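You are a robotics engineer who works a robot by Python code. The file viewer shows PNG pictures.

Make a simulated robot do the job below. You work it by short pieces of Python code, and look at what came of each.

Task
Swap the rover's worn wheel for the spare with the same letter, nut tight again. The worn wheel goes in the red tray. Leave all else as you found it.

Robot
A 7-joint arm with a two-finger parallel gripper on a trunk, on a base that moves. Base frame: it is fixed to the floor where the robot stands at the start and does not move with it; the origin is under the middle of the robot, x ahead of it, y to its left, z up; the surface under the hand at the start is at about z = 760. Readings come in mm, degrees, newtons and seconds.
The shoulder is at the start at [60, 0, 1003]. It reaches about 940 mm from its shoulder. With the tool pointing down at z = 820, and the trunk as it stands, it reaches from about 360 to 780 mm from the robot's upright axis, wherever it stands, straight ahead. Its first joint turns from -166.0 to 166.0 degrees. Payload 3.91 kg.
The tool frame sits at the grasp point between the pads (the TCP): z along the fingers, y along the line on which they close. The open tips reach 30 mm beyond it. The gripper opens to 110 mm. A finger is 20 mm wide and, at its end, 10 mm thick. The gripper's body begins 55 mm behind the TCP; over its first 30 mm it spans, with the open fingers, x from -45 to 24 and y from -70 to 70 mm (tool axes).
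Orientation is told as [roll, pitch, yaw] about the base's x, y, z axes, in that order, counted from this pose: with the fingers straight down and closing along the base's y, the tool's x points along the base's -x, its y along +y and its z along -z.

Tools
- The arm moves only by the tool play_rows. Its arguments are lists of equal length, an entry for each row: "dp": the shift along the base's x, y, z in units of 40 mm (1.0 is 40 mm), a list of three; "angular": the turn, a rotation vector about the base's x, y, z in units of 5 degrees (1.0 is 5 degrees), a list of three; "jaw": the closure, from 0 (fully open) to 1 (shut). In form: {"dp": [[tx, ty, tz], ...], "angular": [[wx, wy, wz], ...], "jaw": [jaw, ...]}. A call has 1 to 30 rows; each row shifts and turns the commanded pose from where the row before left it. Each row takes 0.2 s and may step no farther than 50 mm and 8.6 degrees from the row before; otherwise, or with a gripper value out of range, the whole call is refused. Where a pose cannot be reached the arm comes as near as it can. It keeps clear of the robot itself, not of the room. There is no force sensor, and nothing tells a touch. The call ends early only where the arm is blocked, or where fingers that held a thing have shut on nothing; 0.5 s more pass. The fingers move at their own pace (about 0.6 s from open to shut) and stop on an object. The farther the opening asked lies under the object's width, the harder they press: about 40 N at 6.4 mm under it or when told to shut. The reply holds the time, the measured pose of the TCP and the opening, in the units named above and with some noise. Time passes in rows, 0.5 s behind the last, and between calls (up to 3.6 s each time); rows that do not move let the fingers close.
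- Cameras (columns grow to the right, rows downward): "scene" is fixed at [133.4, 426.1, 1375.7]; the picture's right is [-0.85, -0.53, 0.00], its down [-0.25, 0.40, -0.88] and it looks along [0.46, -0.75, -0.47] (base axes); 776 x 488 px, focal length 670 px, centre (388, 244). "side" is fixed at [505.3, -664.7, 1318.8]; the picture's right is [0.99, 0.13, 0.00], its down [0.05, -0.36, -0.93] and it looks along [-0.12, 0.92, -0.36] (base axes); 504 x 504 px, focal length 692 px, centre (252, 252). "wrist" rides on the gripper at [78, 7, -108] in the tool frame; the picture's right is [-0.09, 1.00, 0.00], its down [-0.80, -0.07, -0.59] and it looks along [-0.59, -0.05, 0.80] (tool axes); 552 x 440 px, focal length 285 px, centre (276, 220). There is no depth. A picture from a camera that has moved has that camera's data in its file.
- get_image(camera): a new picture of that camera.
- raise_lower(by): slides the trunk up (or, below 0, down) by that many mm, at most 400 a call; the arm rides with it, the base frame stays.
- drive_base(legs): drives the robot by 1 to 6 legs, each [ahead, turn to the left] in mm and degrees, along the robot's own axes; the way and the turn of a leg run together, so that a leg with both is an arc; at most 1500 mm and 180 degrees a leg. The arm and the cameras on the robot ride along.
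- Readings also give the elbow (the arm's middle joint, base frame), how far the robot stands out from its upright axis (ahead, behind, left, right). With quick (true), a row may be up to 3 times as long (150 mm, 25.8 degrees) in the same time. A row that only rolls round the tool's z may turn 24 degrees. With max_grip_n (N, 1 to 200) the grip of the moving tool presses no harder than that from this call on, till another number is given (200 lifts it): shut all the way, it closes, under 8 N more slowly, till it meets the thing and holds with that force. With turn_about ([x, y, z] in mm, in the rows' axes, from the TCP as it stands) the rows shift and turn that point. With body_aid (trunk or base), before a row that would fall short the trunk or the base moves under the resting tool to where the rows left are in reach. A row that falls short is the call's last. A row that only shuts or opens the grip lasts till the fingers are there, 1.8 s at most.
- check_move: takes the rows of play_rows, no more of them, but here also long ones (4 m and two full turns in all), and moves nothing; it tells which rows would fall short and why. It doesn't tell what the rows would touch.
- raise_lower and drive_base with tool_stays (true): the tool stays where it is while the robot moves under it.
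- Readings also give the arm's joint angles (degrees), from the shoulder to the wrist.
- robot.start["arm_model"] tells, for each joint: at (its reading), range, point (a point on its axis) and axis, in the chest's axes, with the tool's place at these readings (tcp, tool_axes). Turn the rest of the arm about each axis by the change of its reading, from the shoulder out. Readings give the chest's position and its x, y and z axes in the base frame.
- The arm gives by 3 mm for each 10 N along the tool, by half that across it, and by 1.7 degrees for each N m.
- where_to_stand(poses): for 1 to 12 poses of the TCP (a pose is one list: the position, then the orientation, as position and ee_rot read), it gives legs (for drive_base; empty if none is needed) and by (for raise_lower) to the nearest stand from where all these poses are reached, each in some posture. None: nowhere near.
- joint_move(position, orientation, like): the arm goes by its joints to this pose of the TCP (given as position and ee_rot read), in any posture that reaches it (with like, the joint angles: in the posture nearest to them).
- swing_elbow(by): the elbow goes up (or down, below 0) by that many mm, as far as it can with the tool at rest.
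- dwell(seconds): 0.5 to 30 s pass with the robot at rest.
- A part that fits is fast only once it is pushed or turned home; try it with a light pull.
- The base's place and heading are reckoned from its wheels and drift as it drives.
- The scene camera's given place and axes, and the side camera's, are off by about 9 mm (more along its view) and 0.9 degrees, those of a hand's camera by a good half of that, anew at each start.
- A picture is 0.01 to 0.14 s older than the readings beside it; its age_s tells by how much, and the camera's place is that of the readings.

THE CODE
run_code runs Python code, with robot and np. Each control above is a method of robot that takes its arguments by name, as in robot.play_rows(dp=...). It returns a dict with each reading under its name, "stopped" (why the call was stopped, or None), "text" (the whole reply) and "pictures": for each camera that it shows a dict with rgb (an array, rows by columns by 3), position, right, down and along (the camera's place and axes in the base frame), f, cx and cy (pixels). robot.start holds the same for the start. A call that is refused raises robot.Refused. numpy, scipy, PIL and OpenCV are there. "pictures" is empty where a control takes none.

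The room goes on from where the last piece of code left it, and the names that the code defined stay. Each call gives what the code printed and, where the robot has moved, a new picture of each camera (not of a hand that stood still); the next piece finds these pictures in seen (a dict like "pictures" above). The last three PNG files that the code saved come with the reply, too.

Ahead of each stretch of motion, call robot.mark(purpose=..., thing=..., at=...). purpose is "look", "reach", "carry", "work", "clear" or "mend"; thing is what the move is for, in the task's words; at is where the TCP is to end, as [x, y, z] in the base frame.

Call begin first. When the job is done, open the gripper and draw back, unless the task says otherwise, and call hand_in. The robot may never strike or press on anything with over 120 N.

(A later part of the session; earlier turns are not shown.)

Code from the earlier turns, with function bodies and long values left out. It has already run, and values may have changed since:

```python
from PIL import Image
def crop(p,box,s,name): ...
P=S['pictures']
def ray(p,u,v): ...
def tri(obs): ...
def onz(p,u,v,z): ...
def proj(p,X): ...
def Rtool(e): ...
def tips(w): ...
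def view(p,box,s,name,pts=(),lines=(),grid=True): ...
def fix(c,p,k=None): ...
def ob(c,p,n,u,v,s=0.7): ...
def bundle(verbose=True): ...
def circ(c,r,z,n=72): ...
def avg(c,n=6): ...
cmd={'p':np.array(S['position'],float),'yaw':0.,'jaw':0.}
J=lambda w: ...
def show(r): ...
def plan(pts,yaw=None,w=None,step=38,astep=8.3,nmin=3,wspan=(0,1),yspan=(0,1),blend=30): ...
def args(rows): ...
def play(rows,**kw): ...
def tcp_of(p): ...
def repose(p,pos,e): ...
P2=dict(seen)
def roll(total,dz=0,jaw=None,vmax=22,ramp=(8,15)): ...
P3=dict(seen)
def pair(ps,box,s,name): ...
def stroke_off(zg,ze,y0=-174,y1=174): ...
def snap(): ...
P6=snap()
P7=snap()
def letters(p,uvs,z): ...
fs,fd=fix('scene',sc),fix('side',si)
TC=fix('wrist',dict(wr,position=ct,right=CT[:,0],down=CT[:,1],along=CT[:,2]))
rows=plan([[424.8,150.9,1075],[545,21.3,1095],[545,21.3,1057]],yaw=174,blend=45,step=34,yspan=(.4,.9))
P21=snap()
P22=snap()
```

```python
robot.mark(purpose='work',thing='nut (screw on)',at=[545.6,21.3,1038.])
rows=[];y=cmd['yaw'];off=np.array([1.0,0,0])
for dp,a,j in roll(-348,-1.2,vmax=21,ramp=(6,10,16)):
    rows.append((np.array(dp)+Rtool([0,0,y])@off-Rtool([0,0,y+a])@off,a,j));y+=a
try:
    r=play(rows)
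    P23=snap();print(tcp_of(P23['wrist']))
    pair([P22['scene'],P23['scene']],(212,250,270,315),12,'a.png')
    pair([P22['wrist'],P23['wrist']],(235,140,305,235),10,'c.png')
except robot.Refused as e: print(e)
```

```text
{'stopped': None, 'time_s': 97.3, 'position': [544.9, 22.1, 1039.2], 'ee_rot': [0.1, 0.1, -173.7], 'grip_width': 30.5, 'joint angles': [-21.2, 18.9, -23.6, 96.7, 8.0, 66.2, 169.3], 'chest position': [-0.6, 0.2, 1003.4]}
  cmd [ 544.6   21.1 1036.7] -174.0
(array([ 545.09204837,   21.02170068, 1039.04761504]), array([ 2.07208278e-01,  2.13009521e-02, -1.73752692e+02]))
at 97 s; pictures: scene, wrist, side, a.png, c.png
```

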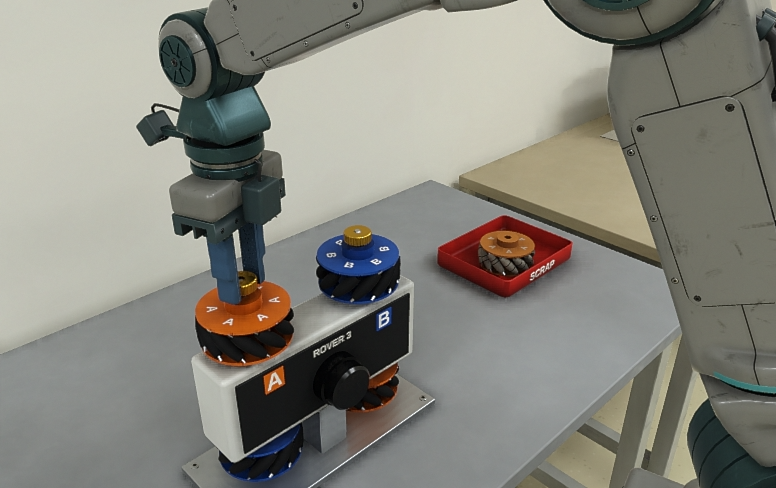

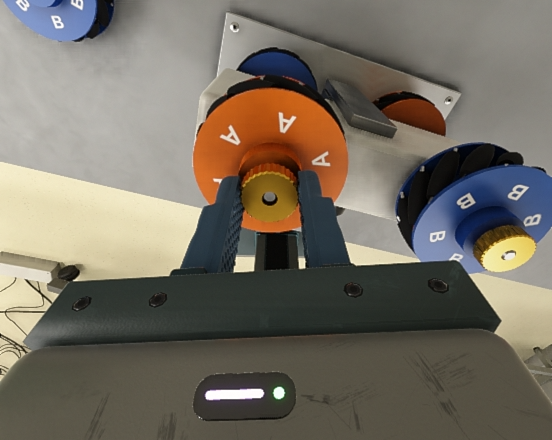

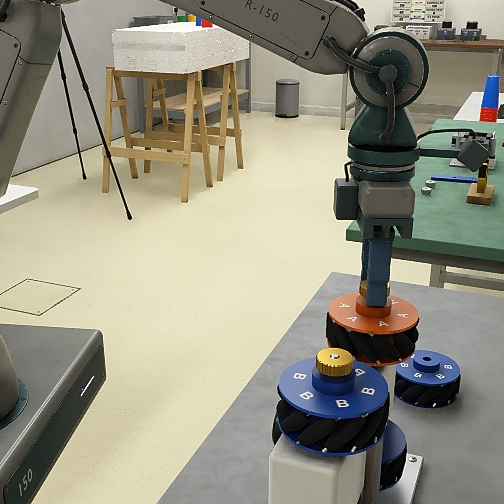

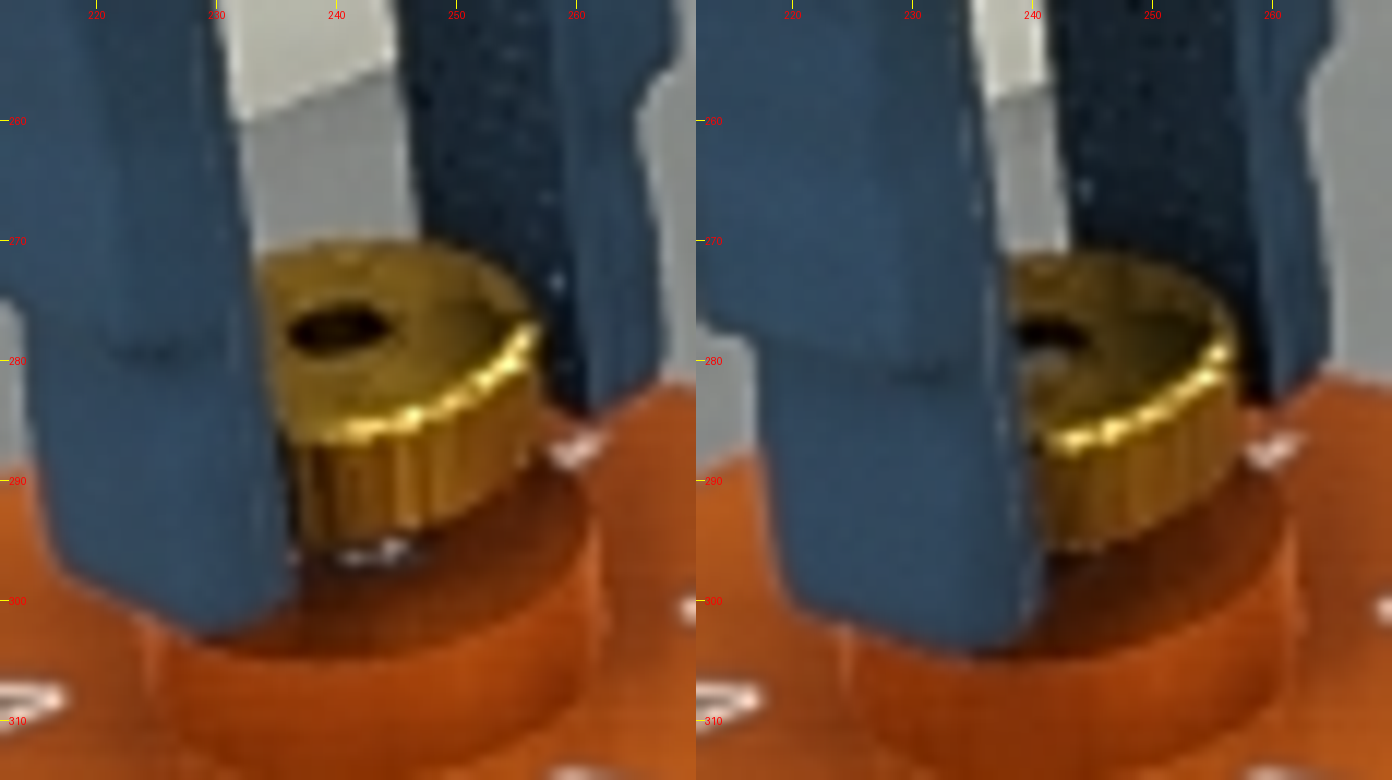

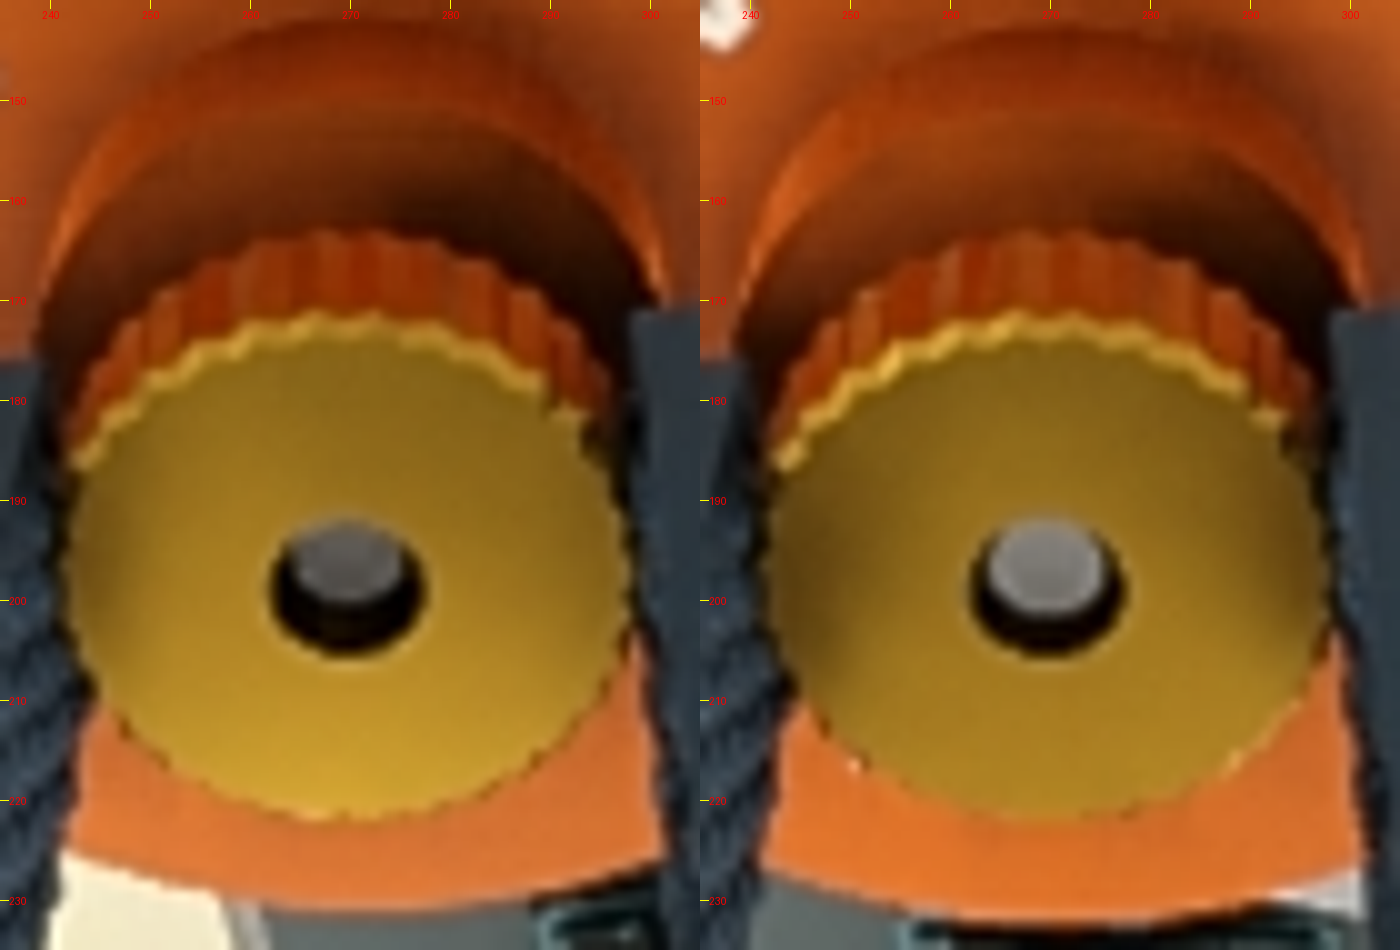

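```python
def regrip(zg,y0,dxy=(0,0)):
    rows=roll(y0-cmd['yaw'],zg-cmd['p'][2],jaw=J(44),vmax=23.5,ramp=(12,))
    rows=[(np.array(d)+np.array([*dxy,0])/len(rows),a,j) for d,a,j in rows]
    return play([([0,0,0],0,J(44))]+rows+[([0,0,0],0,J(44)),([0,0,0],0,1.)])
def stroke_on(zg,ze,y0=174,y1=-174,dxy=(0,0)):
    robot.mark(purpose='work',thing='nut (screw on)',at=[545.6,21.3,float(ze)])
    r=regrip(zg,y0,dxy)
    if r['stopped']: return r
    return play(roll(y1-y0,ze-zg,vmax=23,ramp=(8,16)))
r=stroke_on(1038.6,1037.2,dxy=(.9,0))
P24=snap();print(tcp_of(P24['wrist']))
pair([P23['scene'],P24['scene']],(212,250,270,315),12,'a.png')
pair([P23['wrist'],P24['wrist']],(235,140,305,235),10,'c.png')
```

```text
{'stopped': None, 'time_s': 102.1, 'position': [545.3, 20.7, 1037.5], 'ee_rot': [0.0, -0.4, 174.1], 'grip_width': 30.5, 'joint angles': [23.5, 20.6, 33.1, 96.3, -11.9, 67.0, -161.3], 'chest position': [-0.0, 0.4, 1003.4]}
  cmd [ 545.5   21.1 1038.6] 174.0
{'stopped': None, 'time_s': 106.1, 'position': [546.5, 20.6, 1035.1], 'ee_rot': [0.0, 0.1, -174.0], 'grip_width': 30.5, 'joint angles': [-20.9, 19.1, -23.3, 96.8, 8.2, 65.7, 169.4], 'chest position': [-0.1, 0.3, 1003.8]}
  cmd [ 545.5   21.1 1037.2] -174.0
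(array([ 546.43990693,   22.49912945, 1036.04281369]), array([-4.71528537e-02,  1.28544161e-01, -1.74033268e+02]))
at 106 s; pictures: scene, wrist, side, a.png, c.png
```

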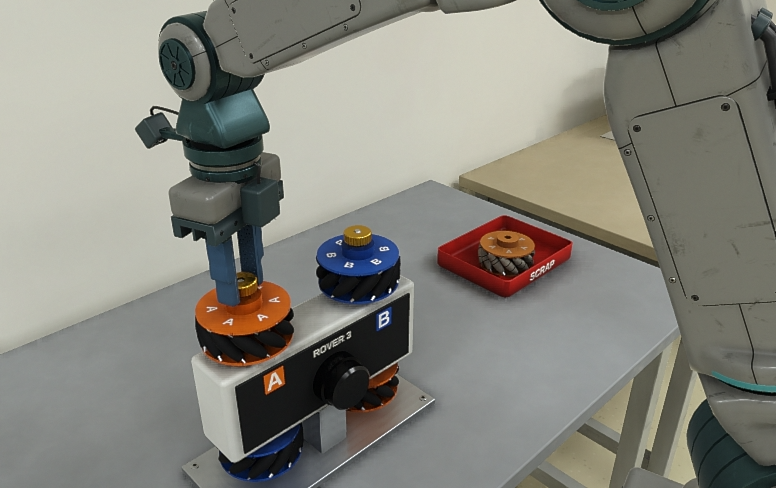

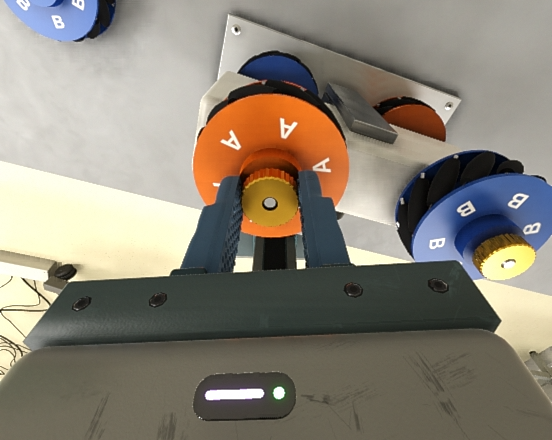

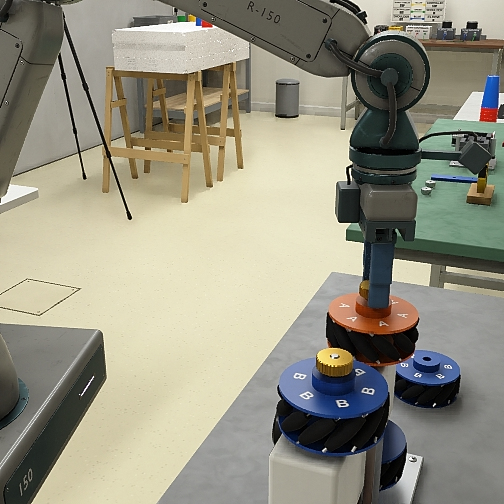

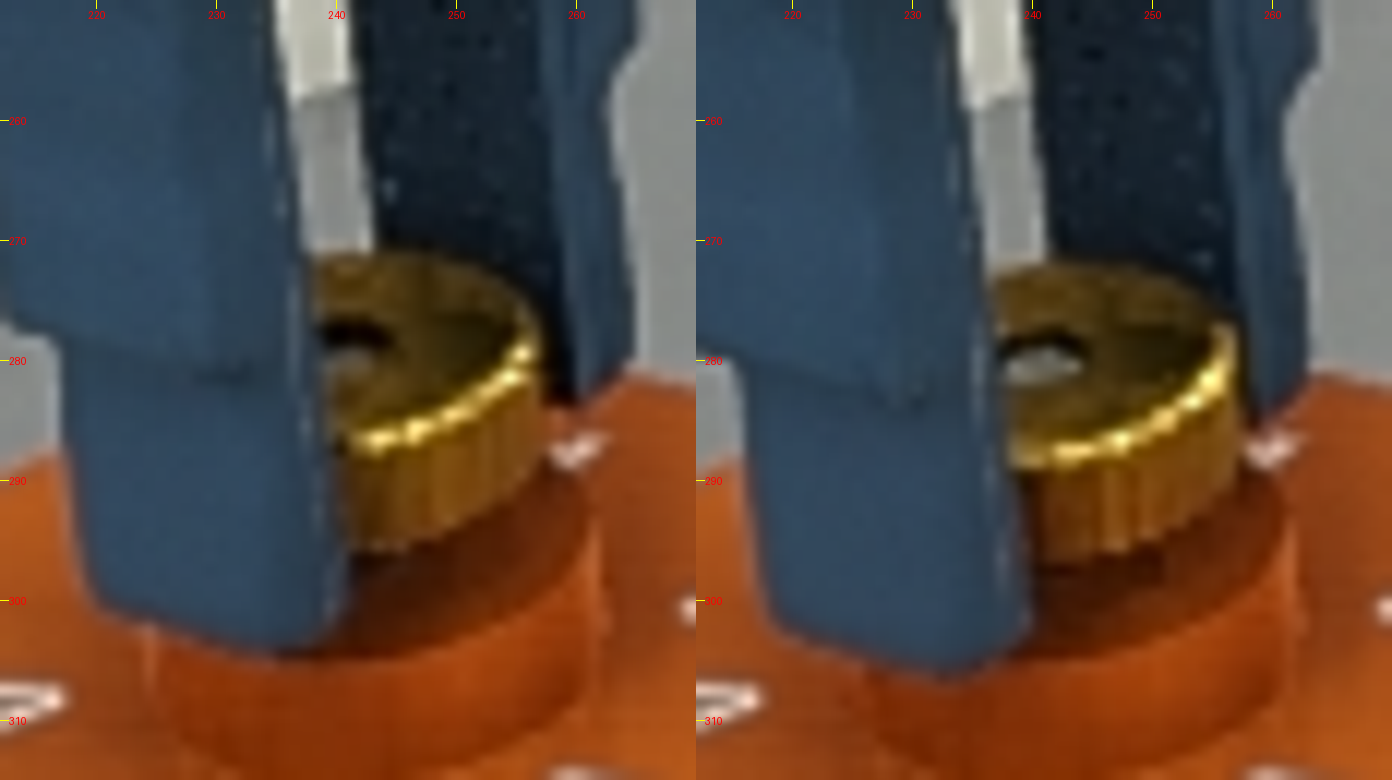

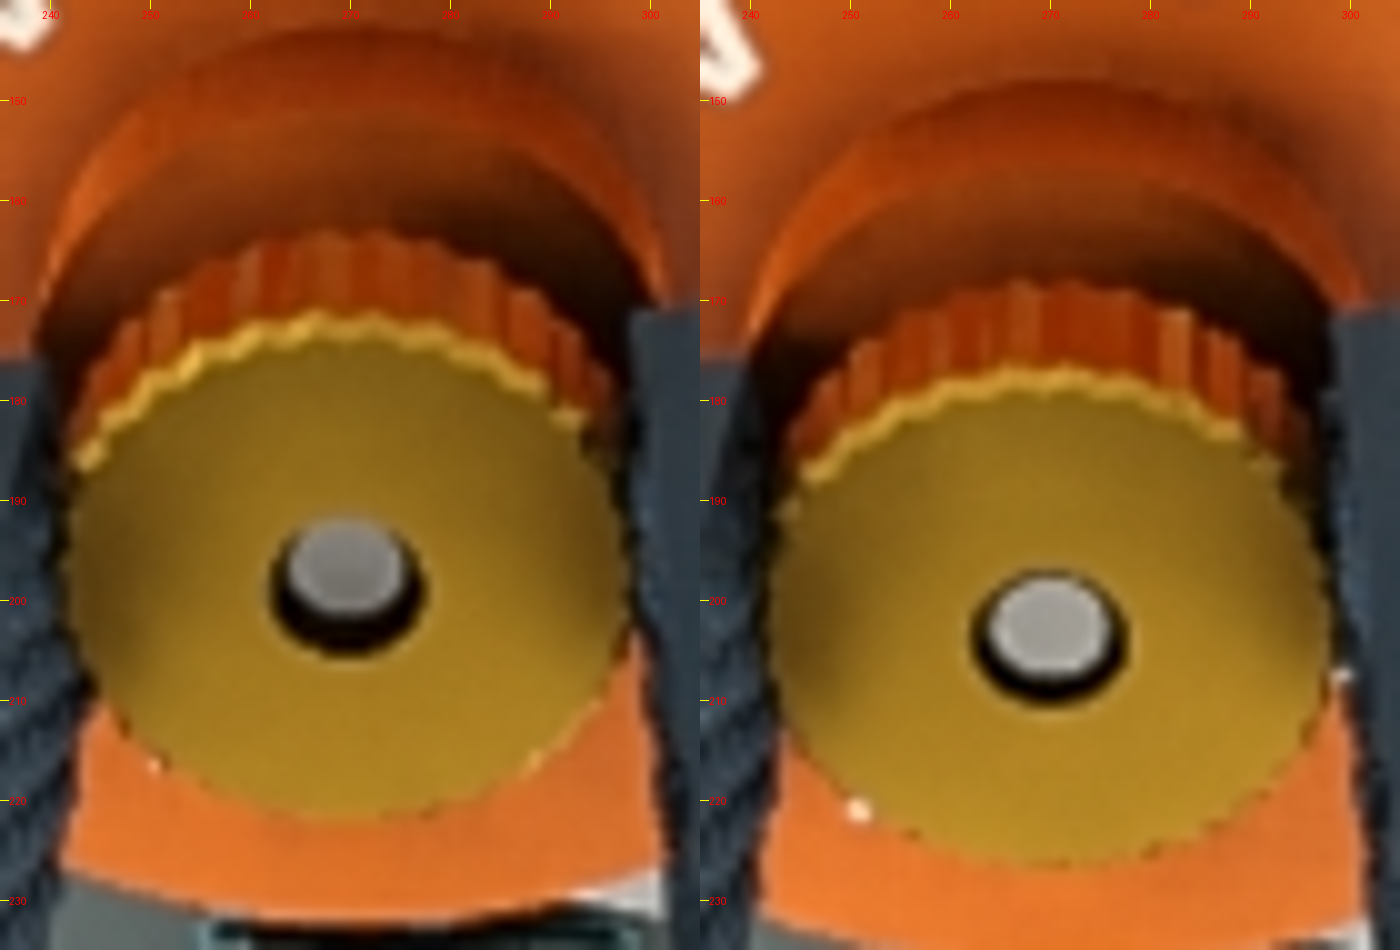

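```python
r=stroke_on(1039.0,1037.8,dxy=(-.4,0))
P25=snap();print(tcp_of(P25['wrist']))
pair([P2['scene'],P25['scene']],(212,250,270,315),12,'a.png')
pair([P3['wrist'],P25['wrist']],(235,140,305,235),10,'c.png')
```

```text
{'stopped': None, 'time_s': 110.7, 'position': [546.7, 20.6, 1037.9], 'ee_rot': [0.2, -0.1, 174.2], 'grip_width': 29.7, 'joint angles': [23.6, 20.7, 33.4, 96.4, -12.4, 66.7, -161.0], 'chest position': [-0.1, 0.3, 1003.8]}
  cmd [ 545.1   21.1 1039. ] 174.0
{'stopped': None, 'time_s': 114.8, 'position': [547.8, 20.9, 1035.5], 'ee_rot': [0.1, 0.2, -174.1], 'grip_width': 29.7, 'joint angles': [-22.7, 19.3, -25.4, 96.9, 8.9, 65.6, 168.9], 'chest position': [0.2, 0.4, 1003.8]}
  cmd [ 545.1   21.1 1037.8] -174.0
(array([ 546.71456499,   22.64828797, 1035.41153725]), array([ 1.10205183e-01,  2.07831265e-01, -1.74132678e+02]))
at 115 s; pictures: scene, wrist, side, a.png, c.png
```

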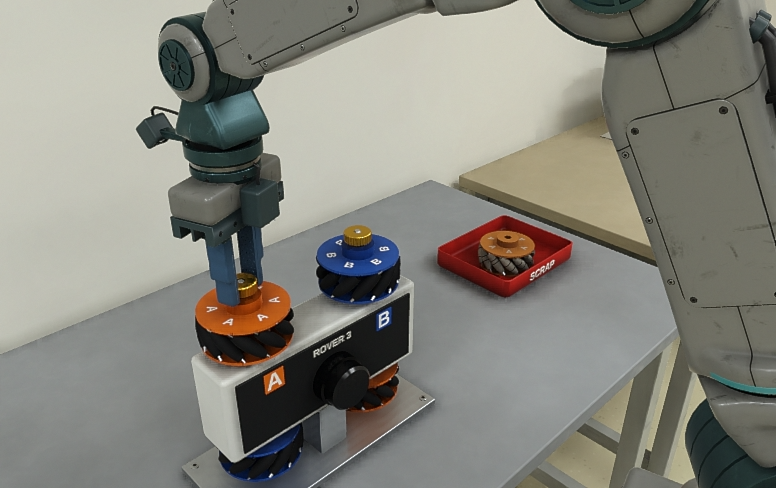

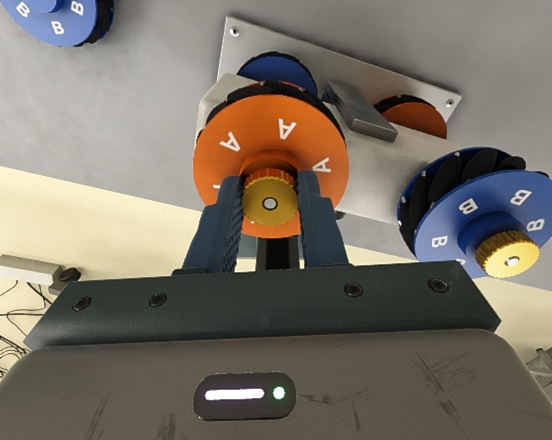

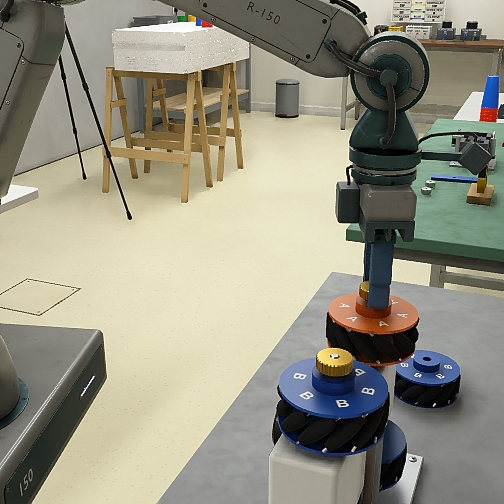

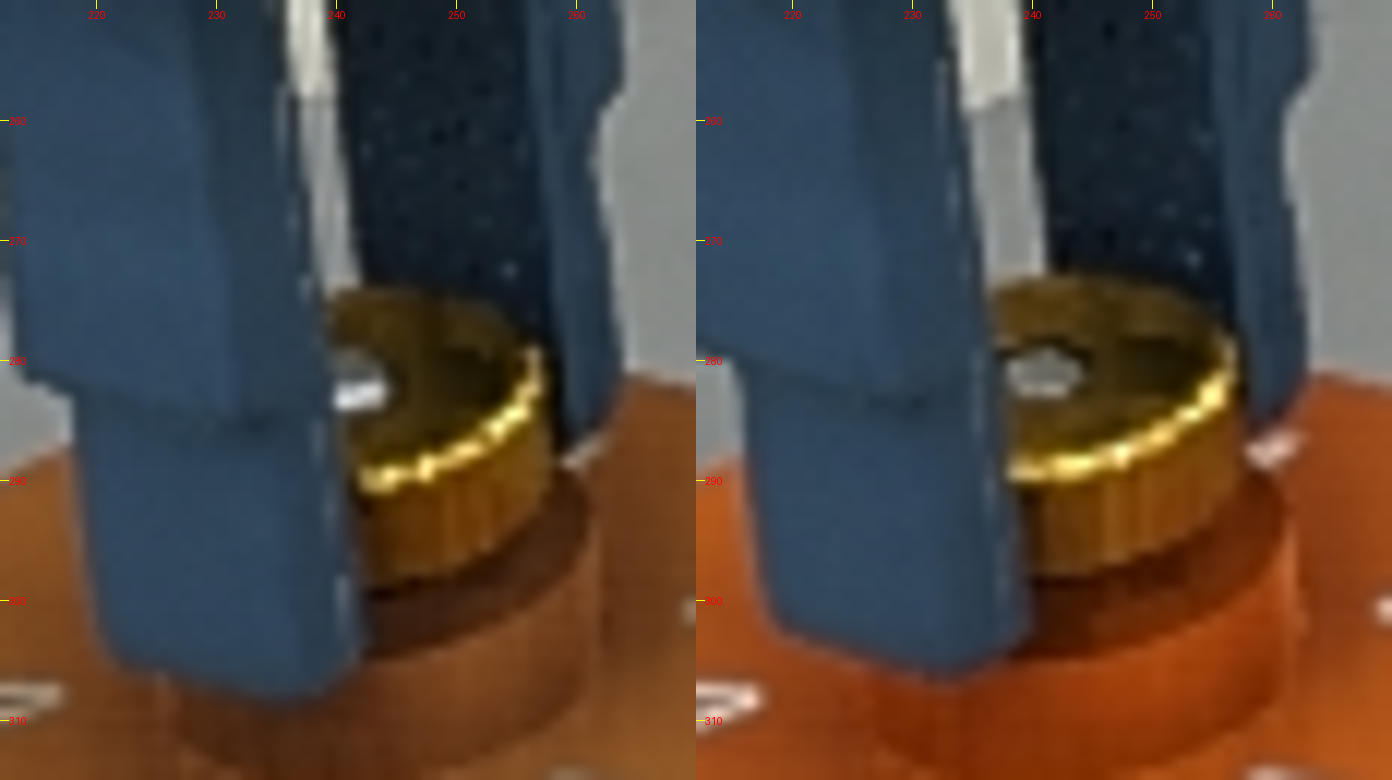

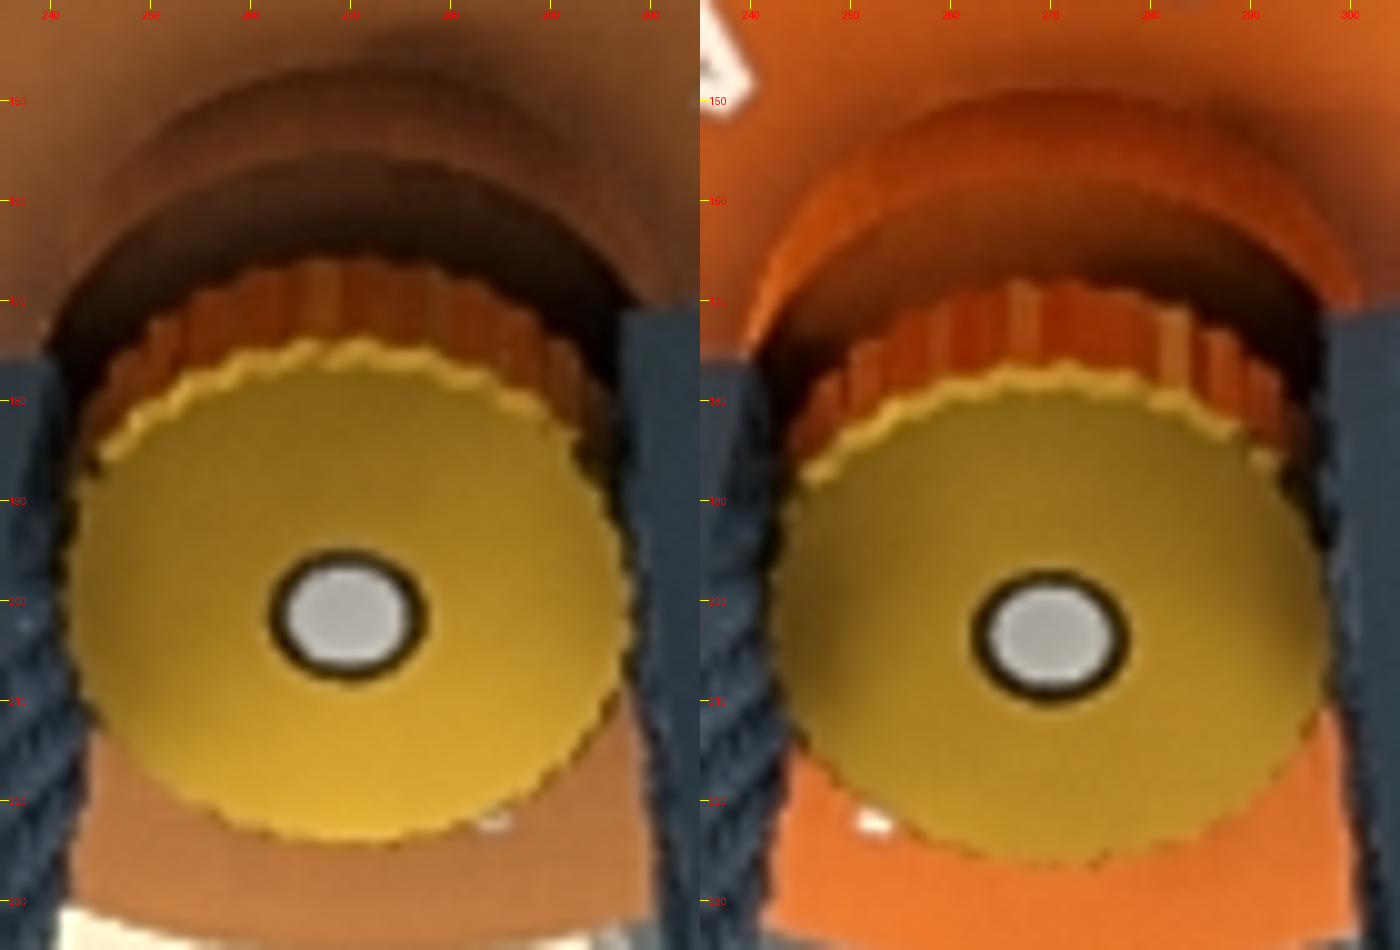

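```python
r=stroke_on(1039.0,1037.8,dxy=(-1.0,0))
P26=snap();print(tcp_of(P26['wrist']))
pair([P2['scene'],P26['scene']],(212,250,270,315),12,'a.png')
pair([P2['wrist'],P26['wrist']],(235,140,305,235),10,'c.png')
```

```text
{'stopped': None, 'time_s': 119.4, 'position': [544.9, 21.8, 1037.5], 'ee_rot': [0.2, 0.0, 174.1], 'grip_width': 30.7, 'joint angles': [24.6, 20.4, 34.6, 97.1, -12.7, 66.5, -160.7], 'chest position': [-0.1, 0.3, 1003.6]}
  cmd [ 544.1   21.1 1039. ] 174.0
{'stopped': None, 'time_s': 123.4, 'position': [544.6, 19.5, 1036.8], 'ee_rot': [0.1, 0.0, -174.1], 'grip_width': 30.7, 'joint angles': [-21.8, 18.9, -24.3, 97.2, 8.3, 65.6, 169.4], 'chest position': [-0.1, 0.4, 1003.6]}
  cmd [ 544.1   21.1 1037.8] -174.0
(array([ 544.39232778,   21.37522771, 1036.93428754]), array([ 7.74605261e-02,  3.93842670e-02, -1.74128767e+02]))
at 123 s; pictures: scene, wrist, side, a.png, c.png
```

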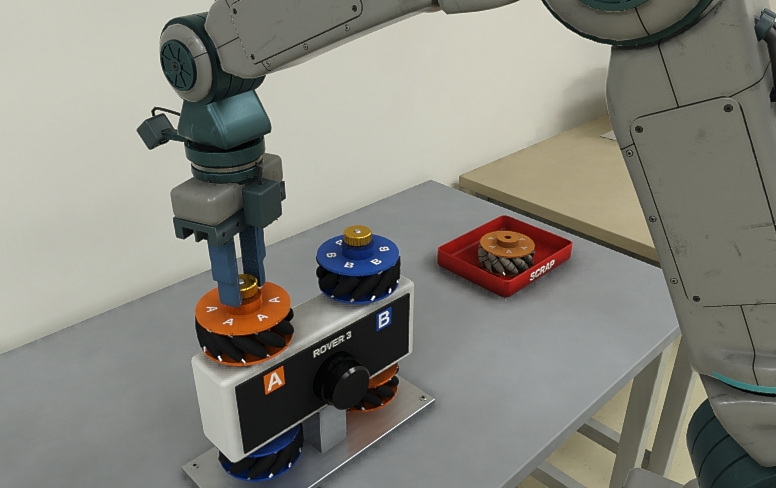

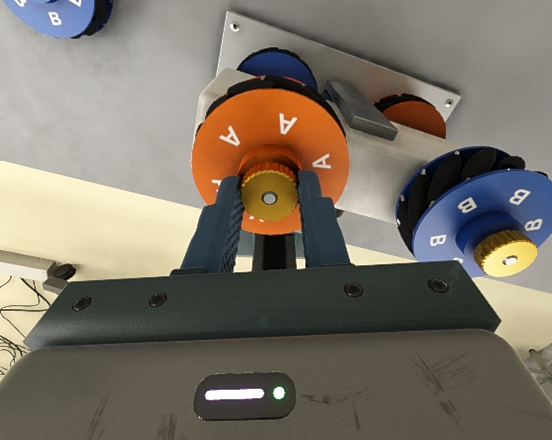

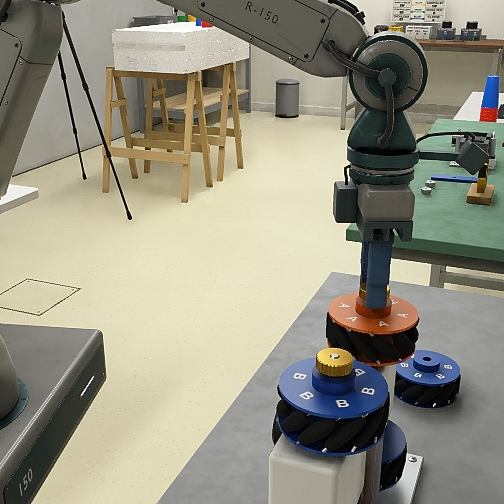

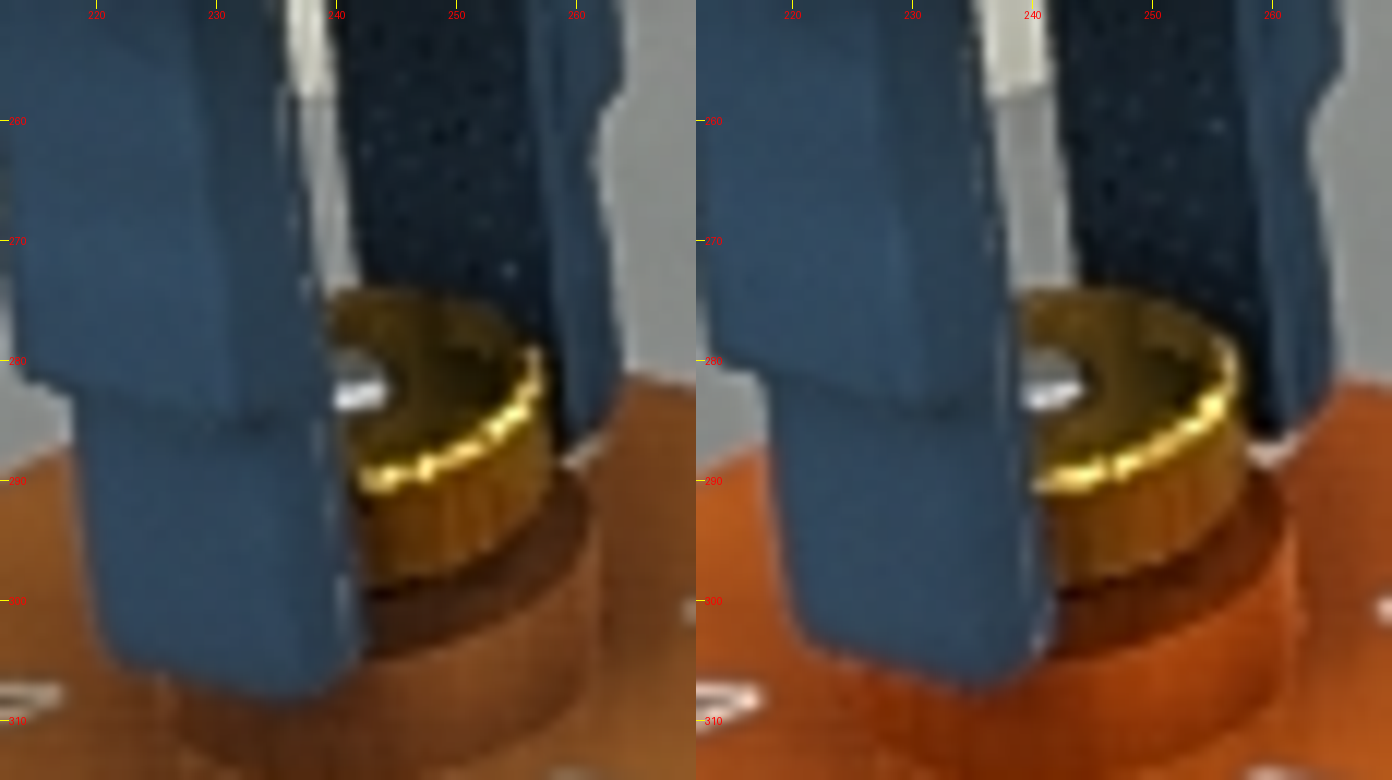

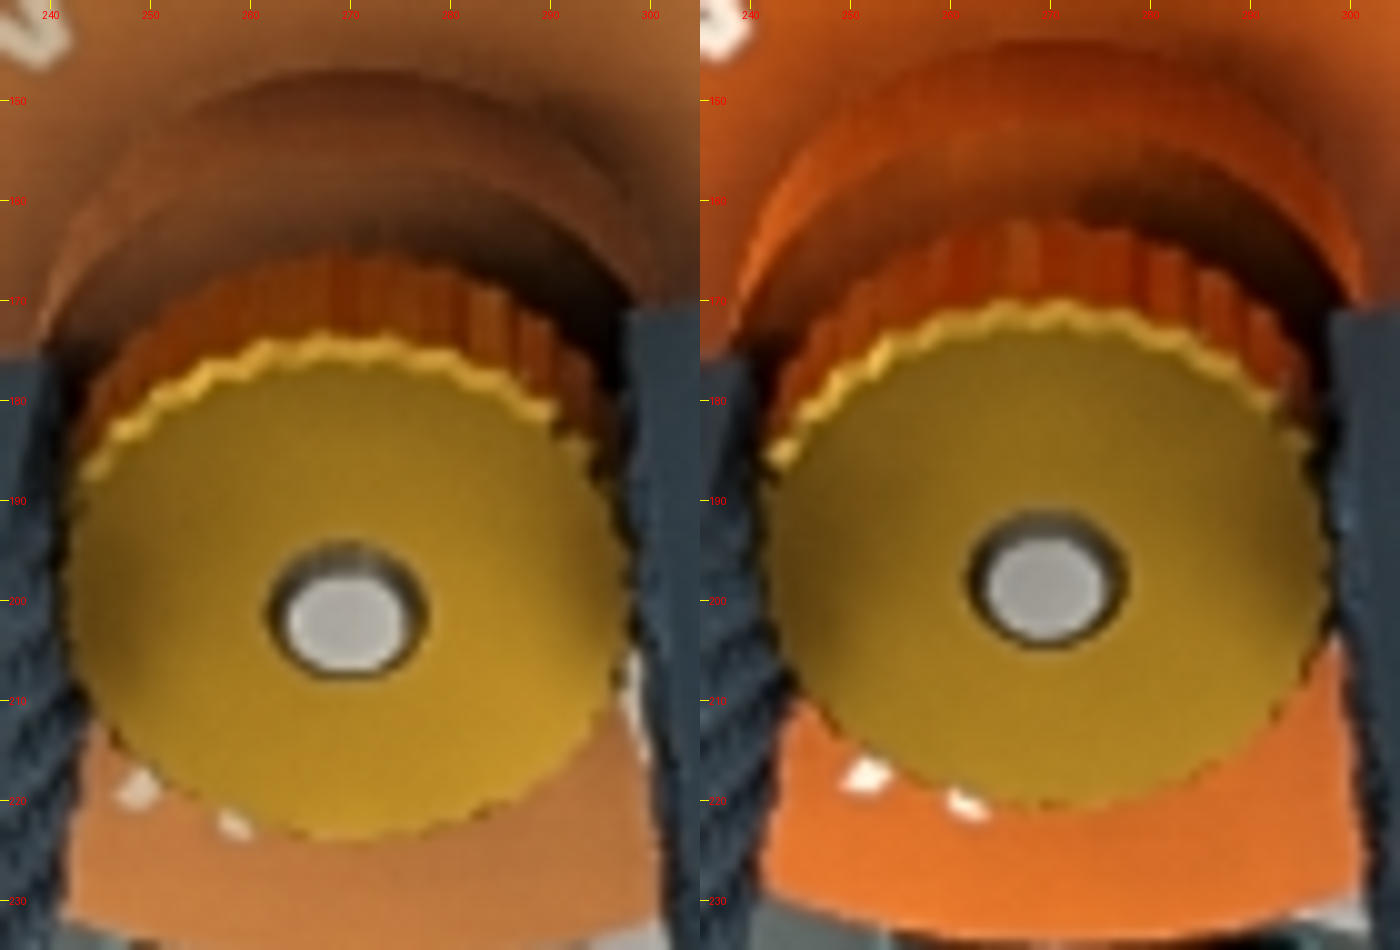

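```python
robot.mark(purpose='work',thing='nut (tighten)',at=[545.6,21.3,1036.])
r=regrip(1037.8,-10,dxy=(.5,0))
TP=[snap()]
for st in([6,9,9,9,7],[6,6],[6,6],[6,6]):
    r=play([([0,0,0],-s,1.) for s in st])
    TP.append(snap());lag=r['ee_rot'][2]-cmd['yaw'];print('LAG',round(lag,2),round(tcp_of(TP[-1]['wrist'])[1][2]-cmd['yaw'],2))
    if r['stopped'] or lag>1.2: break
pair([p['scene'] for p in TP],(212,255,270,315),6,'a.png')
pair([p['wrist'] for p in TP],(235,140,305,235),5,'c.png')
```

```text
{'stopped': None, 'time_s': 126.5, 'position': [545.6, 20.7, 1037.1], 'ee_rot': [0.1, 0.0, -10.4], 'grip_width': 30.4, 'joint angles': [-0.8, 17.8, 2.1, 96.9, -0.6, 65.1, 13.2], 'chest position': [-0.1, 0.2, 1003.6]}
  cmd [ 544.6   21.1 1037.8] -10.0
{'stopped': None, 'time_s': 127.9, 'position': [545.5, 20.8, 1037.0], 'ee_rot': [0.2, -0.1, -49.9], 'grip_width': 29.9, 'joint angles': [-5.9, 17.9, -4.3, 96.9, 1.5, 65.1, 51.1], 'chest position': [-0.2, 0.5, 1003.6]}
  cmd [ 544.6   21.1 1037.8] -50.0
LAG 0.1 0.06
{'stopped': None, 'time_s': 128.7, 'position': [545.6, 20.6, 1037.0], 'ee_rot': [0.1, -0.1, -61.6], 'grip_width': 29.9, 'joint angles': [-7.4, 17.9, -6.2, 96.9, 2.1, 65.2, 62.2], 'chest position': [-0.1, 0.3, 1003.6]}
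  cmd [ 544.6   21.1 1037.8] -62.0
LAG 0.4 0.44
{'stopped': None, 'time_s': 129.4, 'position': [545.5, 20.9, 1037.0], 'ee_rot': [0.1, -0.1, -73.1], 'grip_width': 30.4, 'joint angles': [-9.0, 18.0, -8.1, 96.9, 2.7, 65.2, 73.3], 'chest position': [-0.1, 0.3, 1003.6]}
  cmd [ 544.6   21.1 1037.8] -74.0
LAG 0.9 0.82
{'stopped': None, 'time_s': 130.1, 'position': [545.6, 20.3, 1036.9], 'ee_rot': [0.1, -0.1, -85.8], 'grip_width': 31.2, 'joint angles': [-10.5, 18.0, -10.1, 96.9, 3.4, 65.3, 85.1], 'chest position': [0.1, 0.4, 1003.6]}
  cmd [ 544.6   21.1 1037.8] -86.0
LAG 0.2 0.31
at 130 s; pictures: scene, wrist, side, a.png, c.png
```

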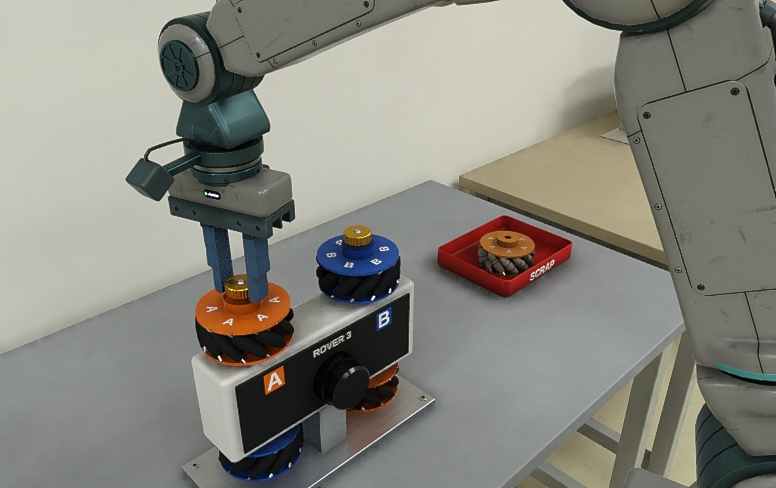

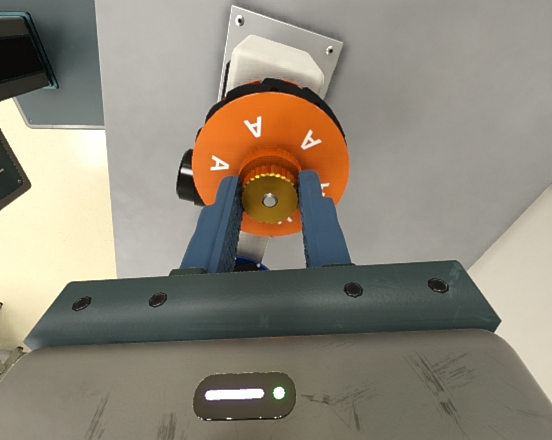

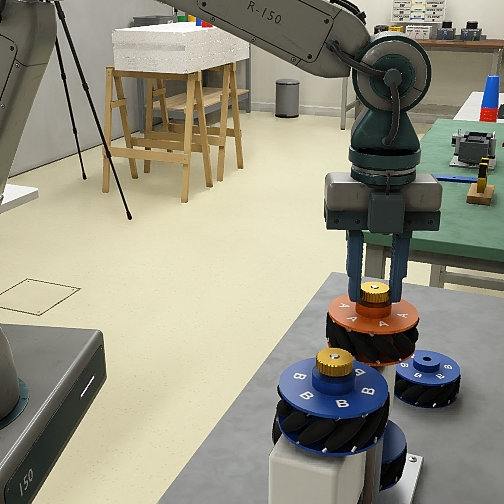

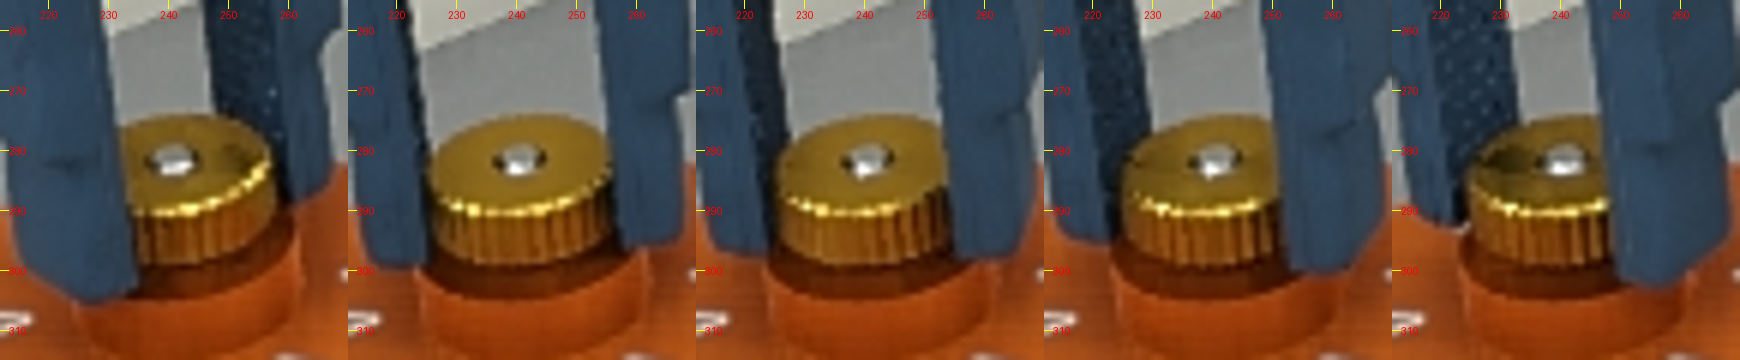

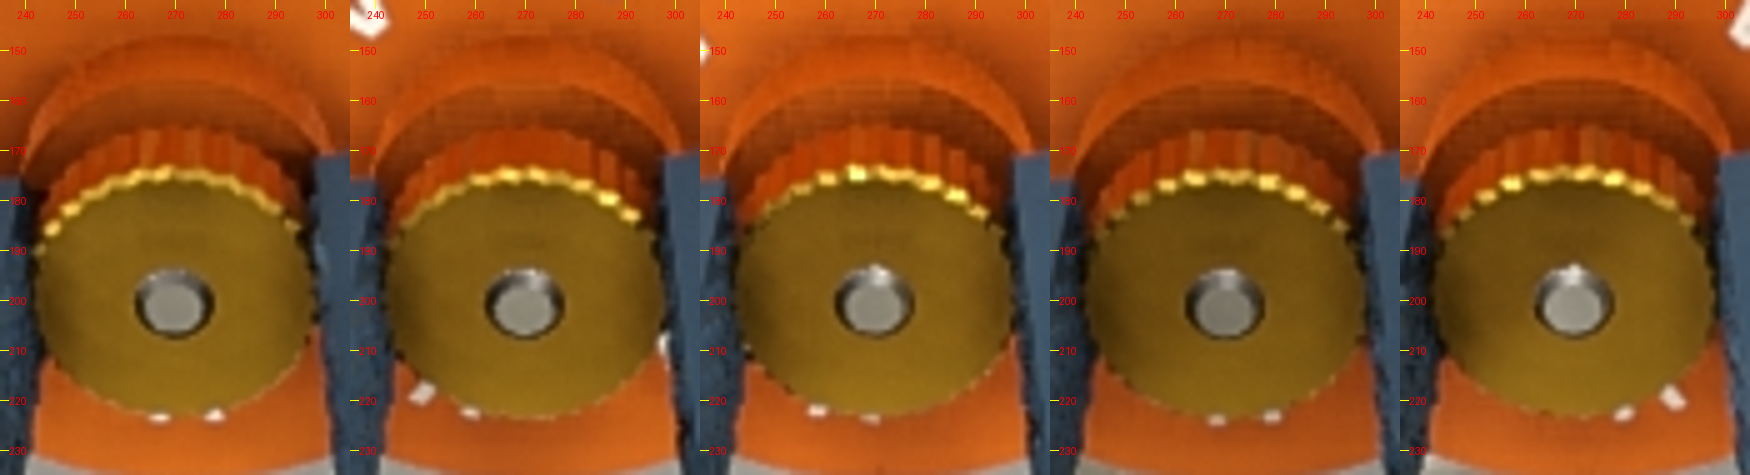

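```python
def unwrap(p,z,rad,angs):
    import cv2
    X=np.array([[[545.7+rad*np.cos(a),21.3+rad*np.sin(a),zz] for a in np.radians(angs)] for zz in z])
    uv=proj(p,X)-.5
    return cv2.remap(np.asarray(p['rgb']).astype('uint8'),uv[...,0].astype('float32'),uv[...,1].astype('float32'),cv2.INTER_CUBIC)
zs=np.linspace(1020,1006,110)
a=np.vstack([unwrap(fix('scene',p['scene']),zs,16,np.linspace(75,195,1080)) for p in [P]+TP]);Image.fromarray(a).save('a.png')
b=np.vstack([unwrap(fix('side',p['side']),zs,16,np.linspace(-153,-33,1080)) for p in [P]+TP]);Image.fromarray(b).save('b.png')
ims=[view(p['wrist'],(240,160,300,190),14,'c.png') for p in TP[1:]]
im=Image.new('RGB',(1680,840))
for k,i in enumerate(ims): im.paste(i,(k%2*840,k//2*420))
im.save('c.png')
```

```text
at 130 s; pictures: a.png, b.png, c.png
```

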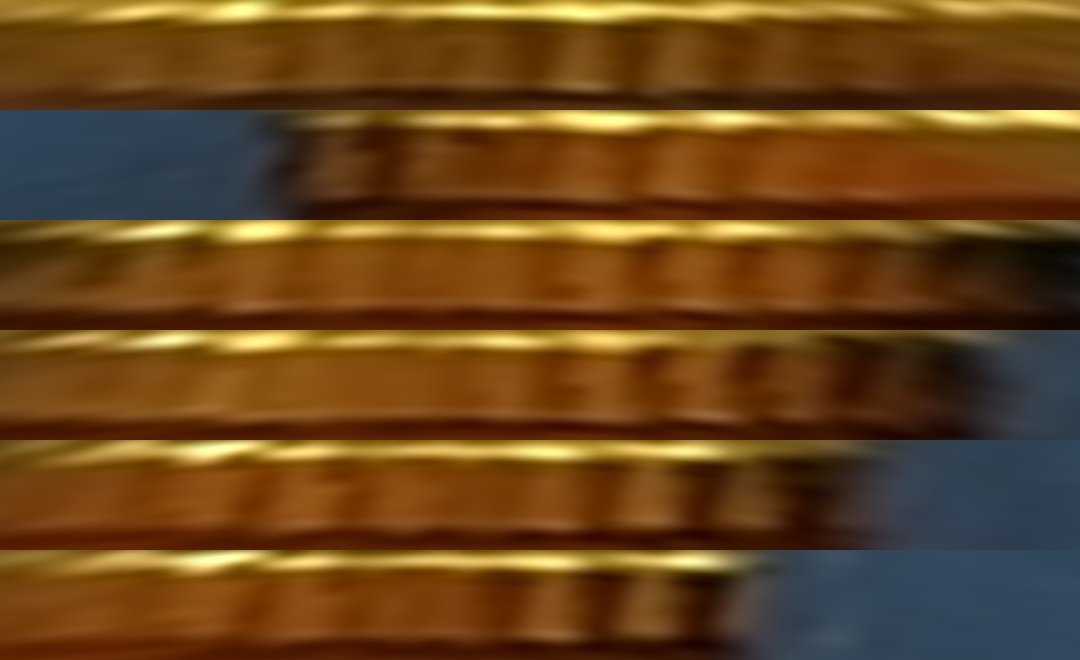

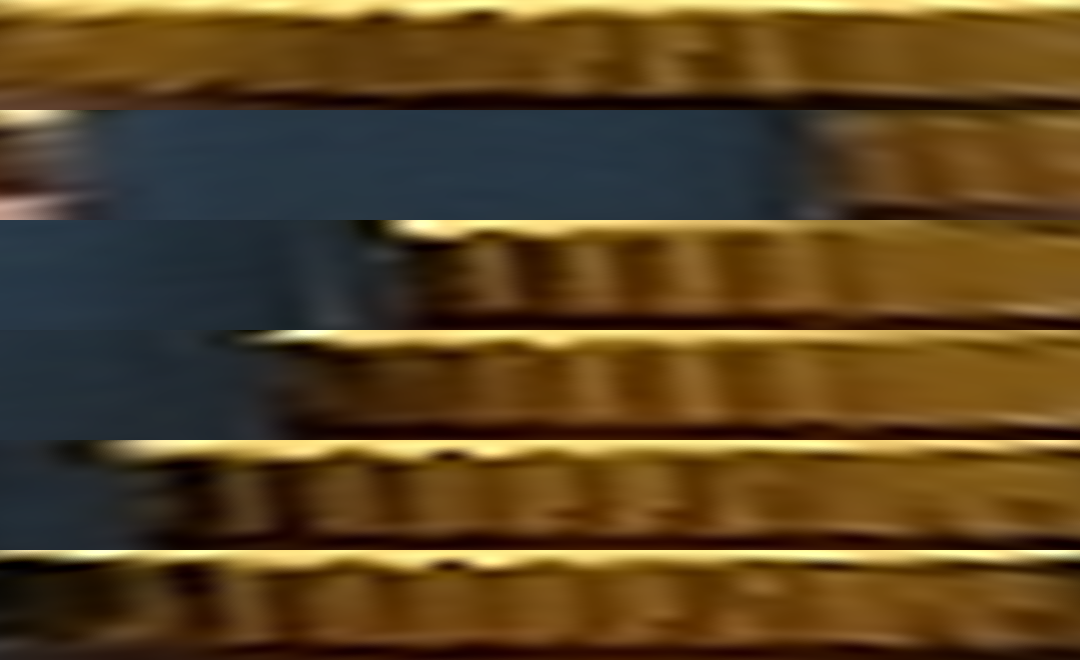

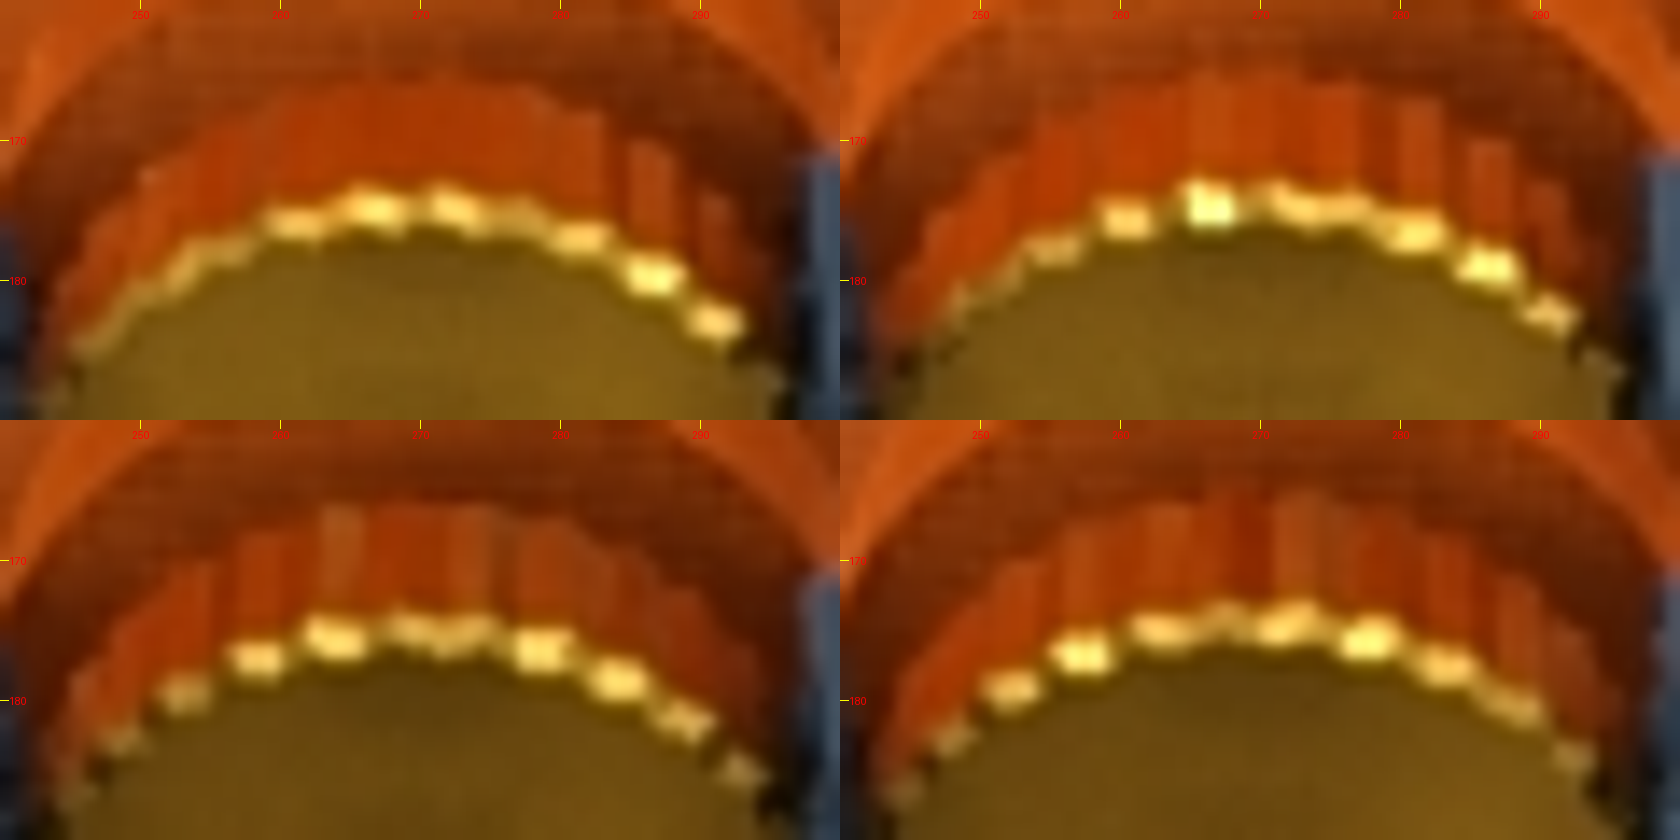

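```python
robot.mark(purpose='work',thing='nut (tighten)',at=[545.6,21.3,1036.])
r=play([([0,0,0],-s,1.) for s in(6,6,5)])
TP.append(snap());print('LAG',round(r['ee_rot'][2]-cmd['yaw'],2),round(tcp_of(TP[-1]['wrist'])[1][2]-cmd['yaw'],2))
a=np.vstack([unwrap(fix('scene',p['scene']),zs,16,np.linspace(75,195,1080)) for p in [P]+TP[2:]]);Image.fromarray(a).save('a.png')
b=np.vstack([unwrap(fix('side',p['side']),zs,16,np.linspace(-153,-33,1080)) for p in [P]+TP[2:]]);Image.fromarray(b).save('b.png')
pair([P['side'],TP[-2]['side'],TP[-1]['side']],(350,272,400,322),10,'c.png')
```

```text
{'stopped': None, 'time_s': 131.0, 'position': [545.4, 20.4, 1036.9], 'ee_rot': [0.1, 0.1, -102.7], 'grip_width': 29.7, 'joint angles': [-12.8, 18.2, -12.9, 97.0, 4.3, 65.2, 101.4], 'chest position': [-0.1, 0.2, 1003.6]}
  cmd [ 544.6   21.1 1037.8] -103.0
LAG 0.3 0.22
at 131 s; pictures: scene, wrist, side, a.png, b.png, c.png
```

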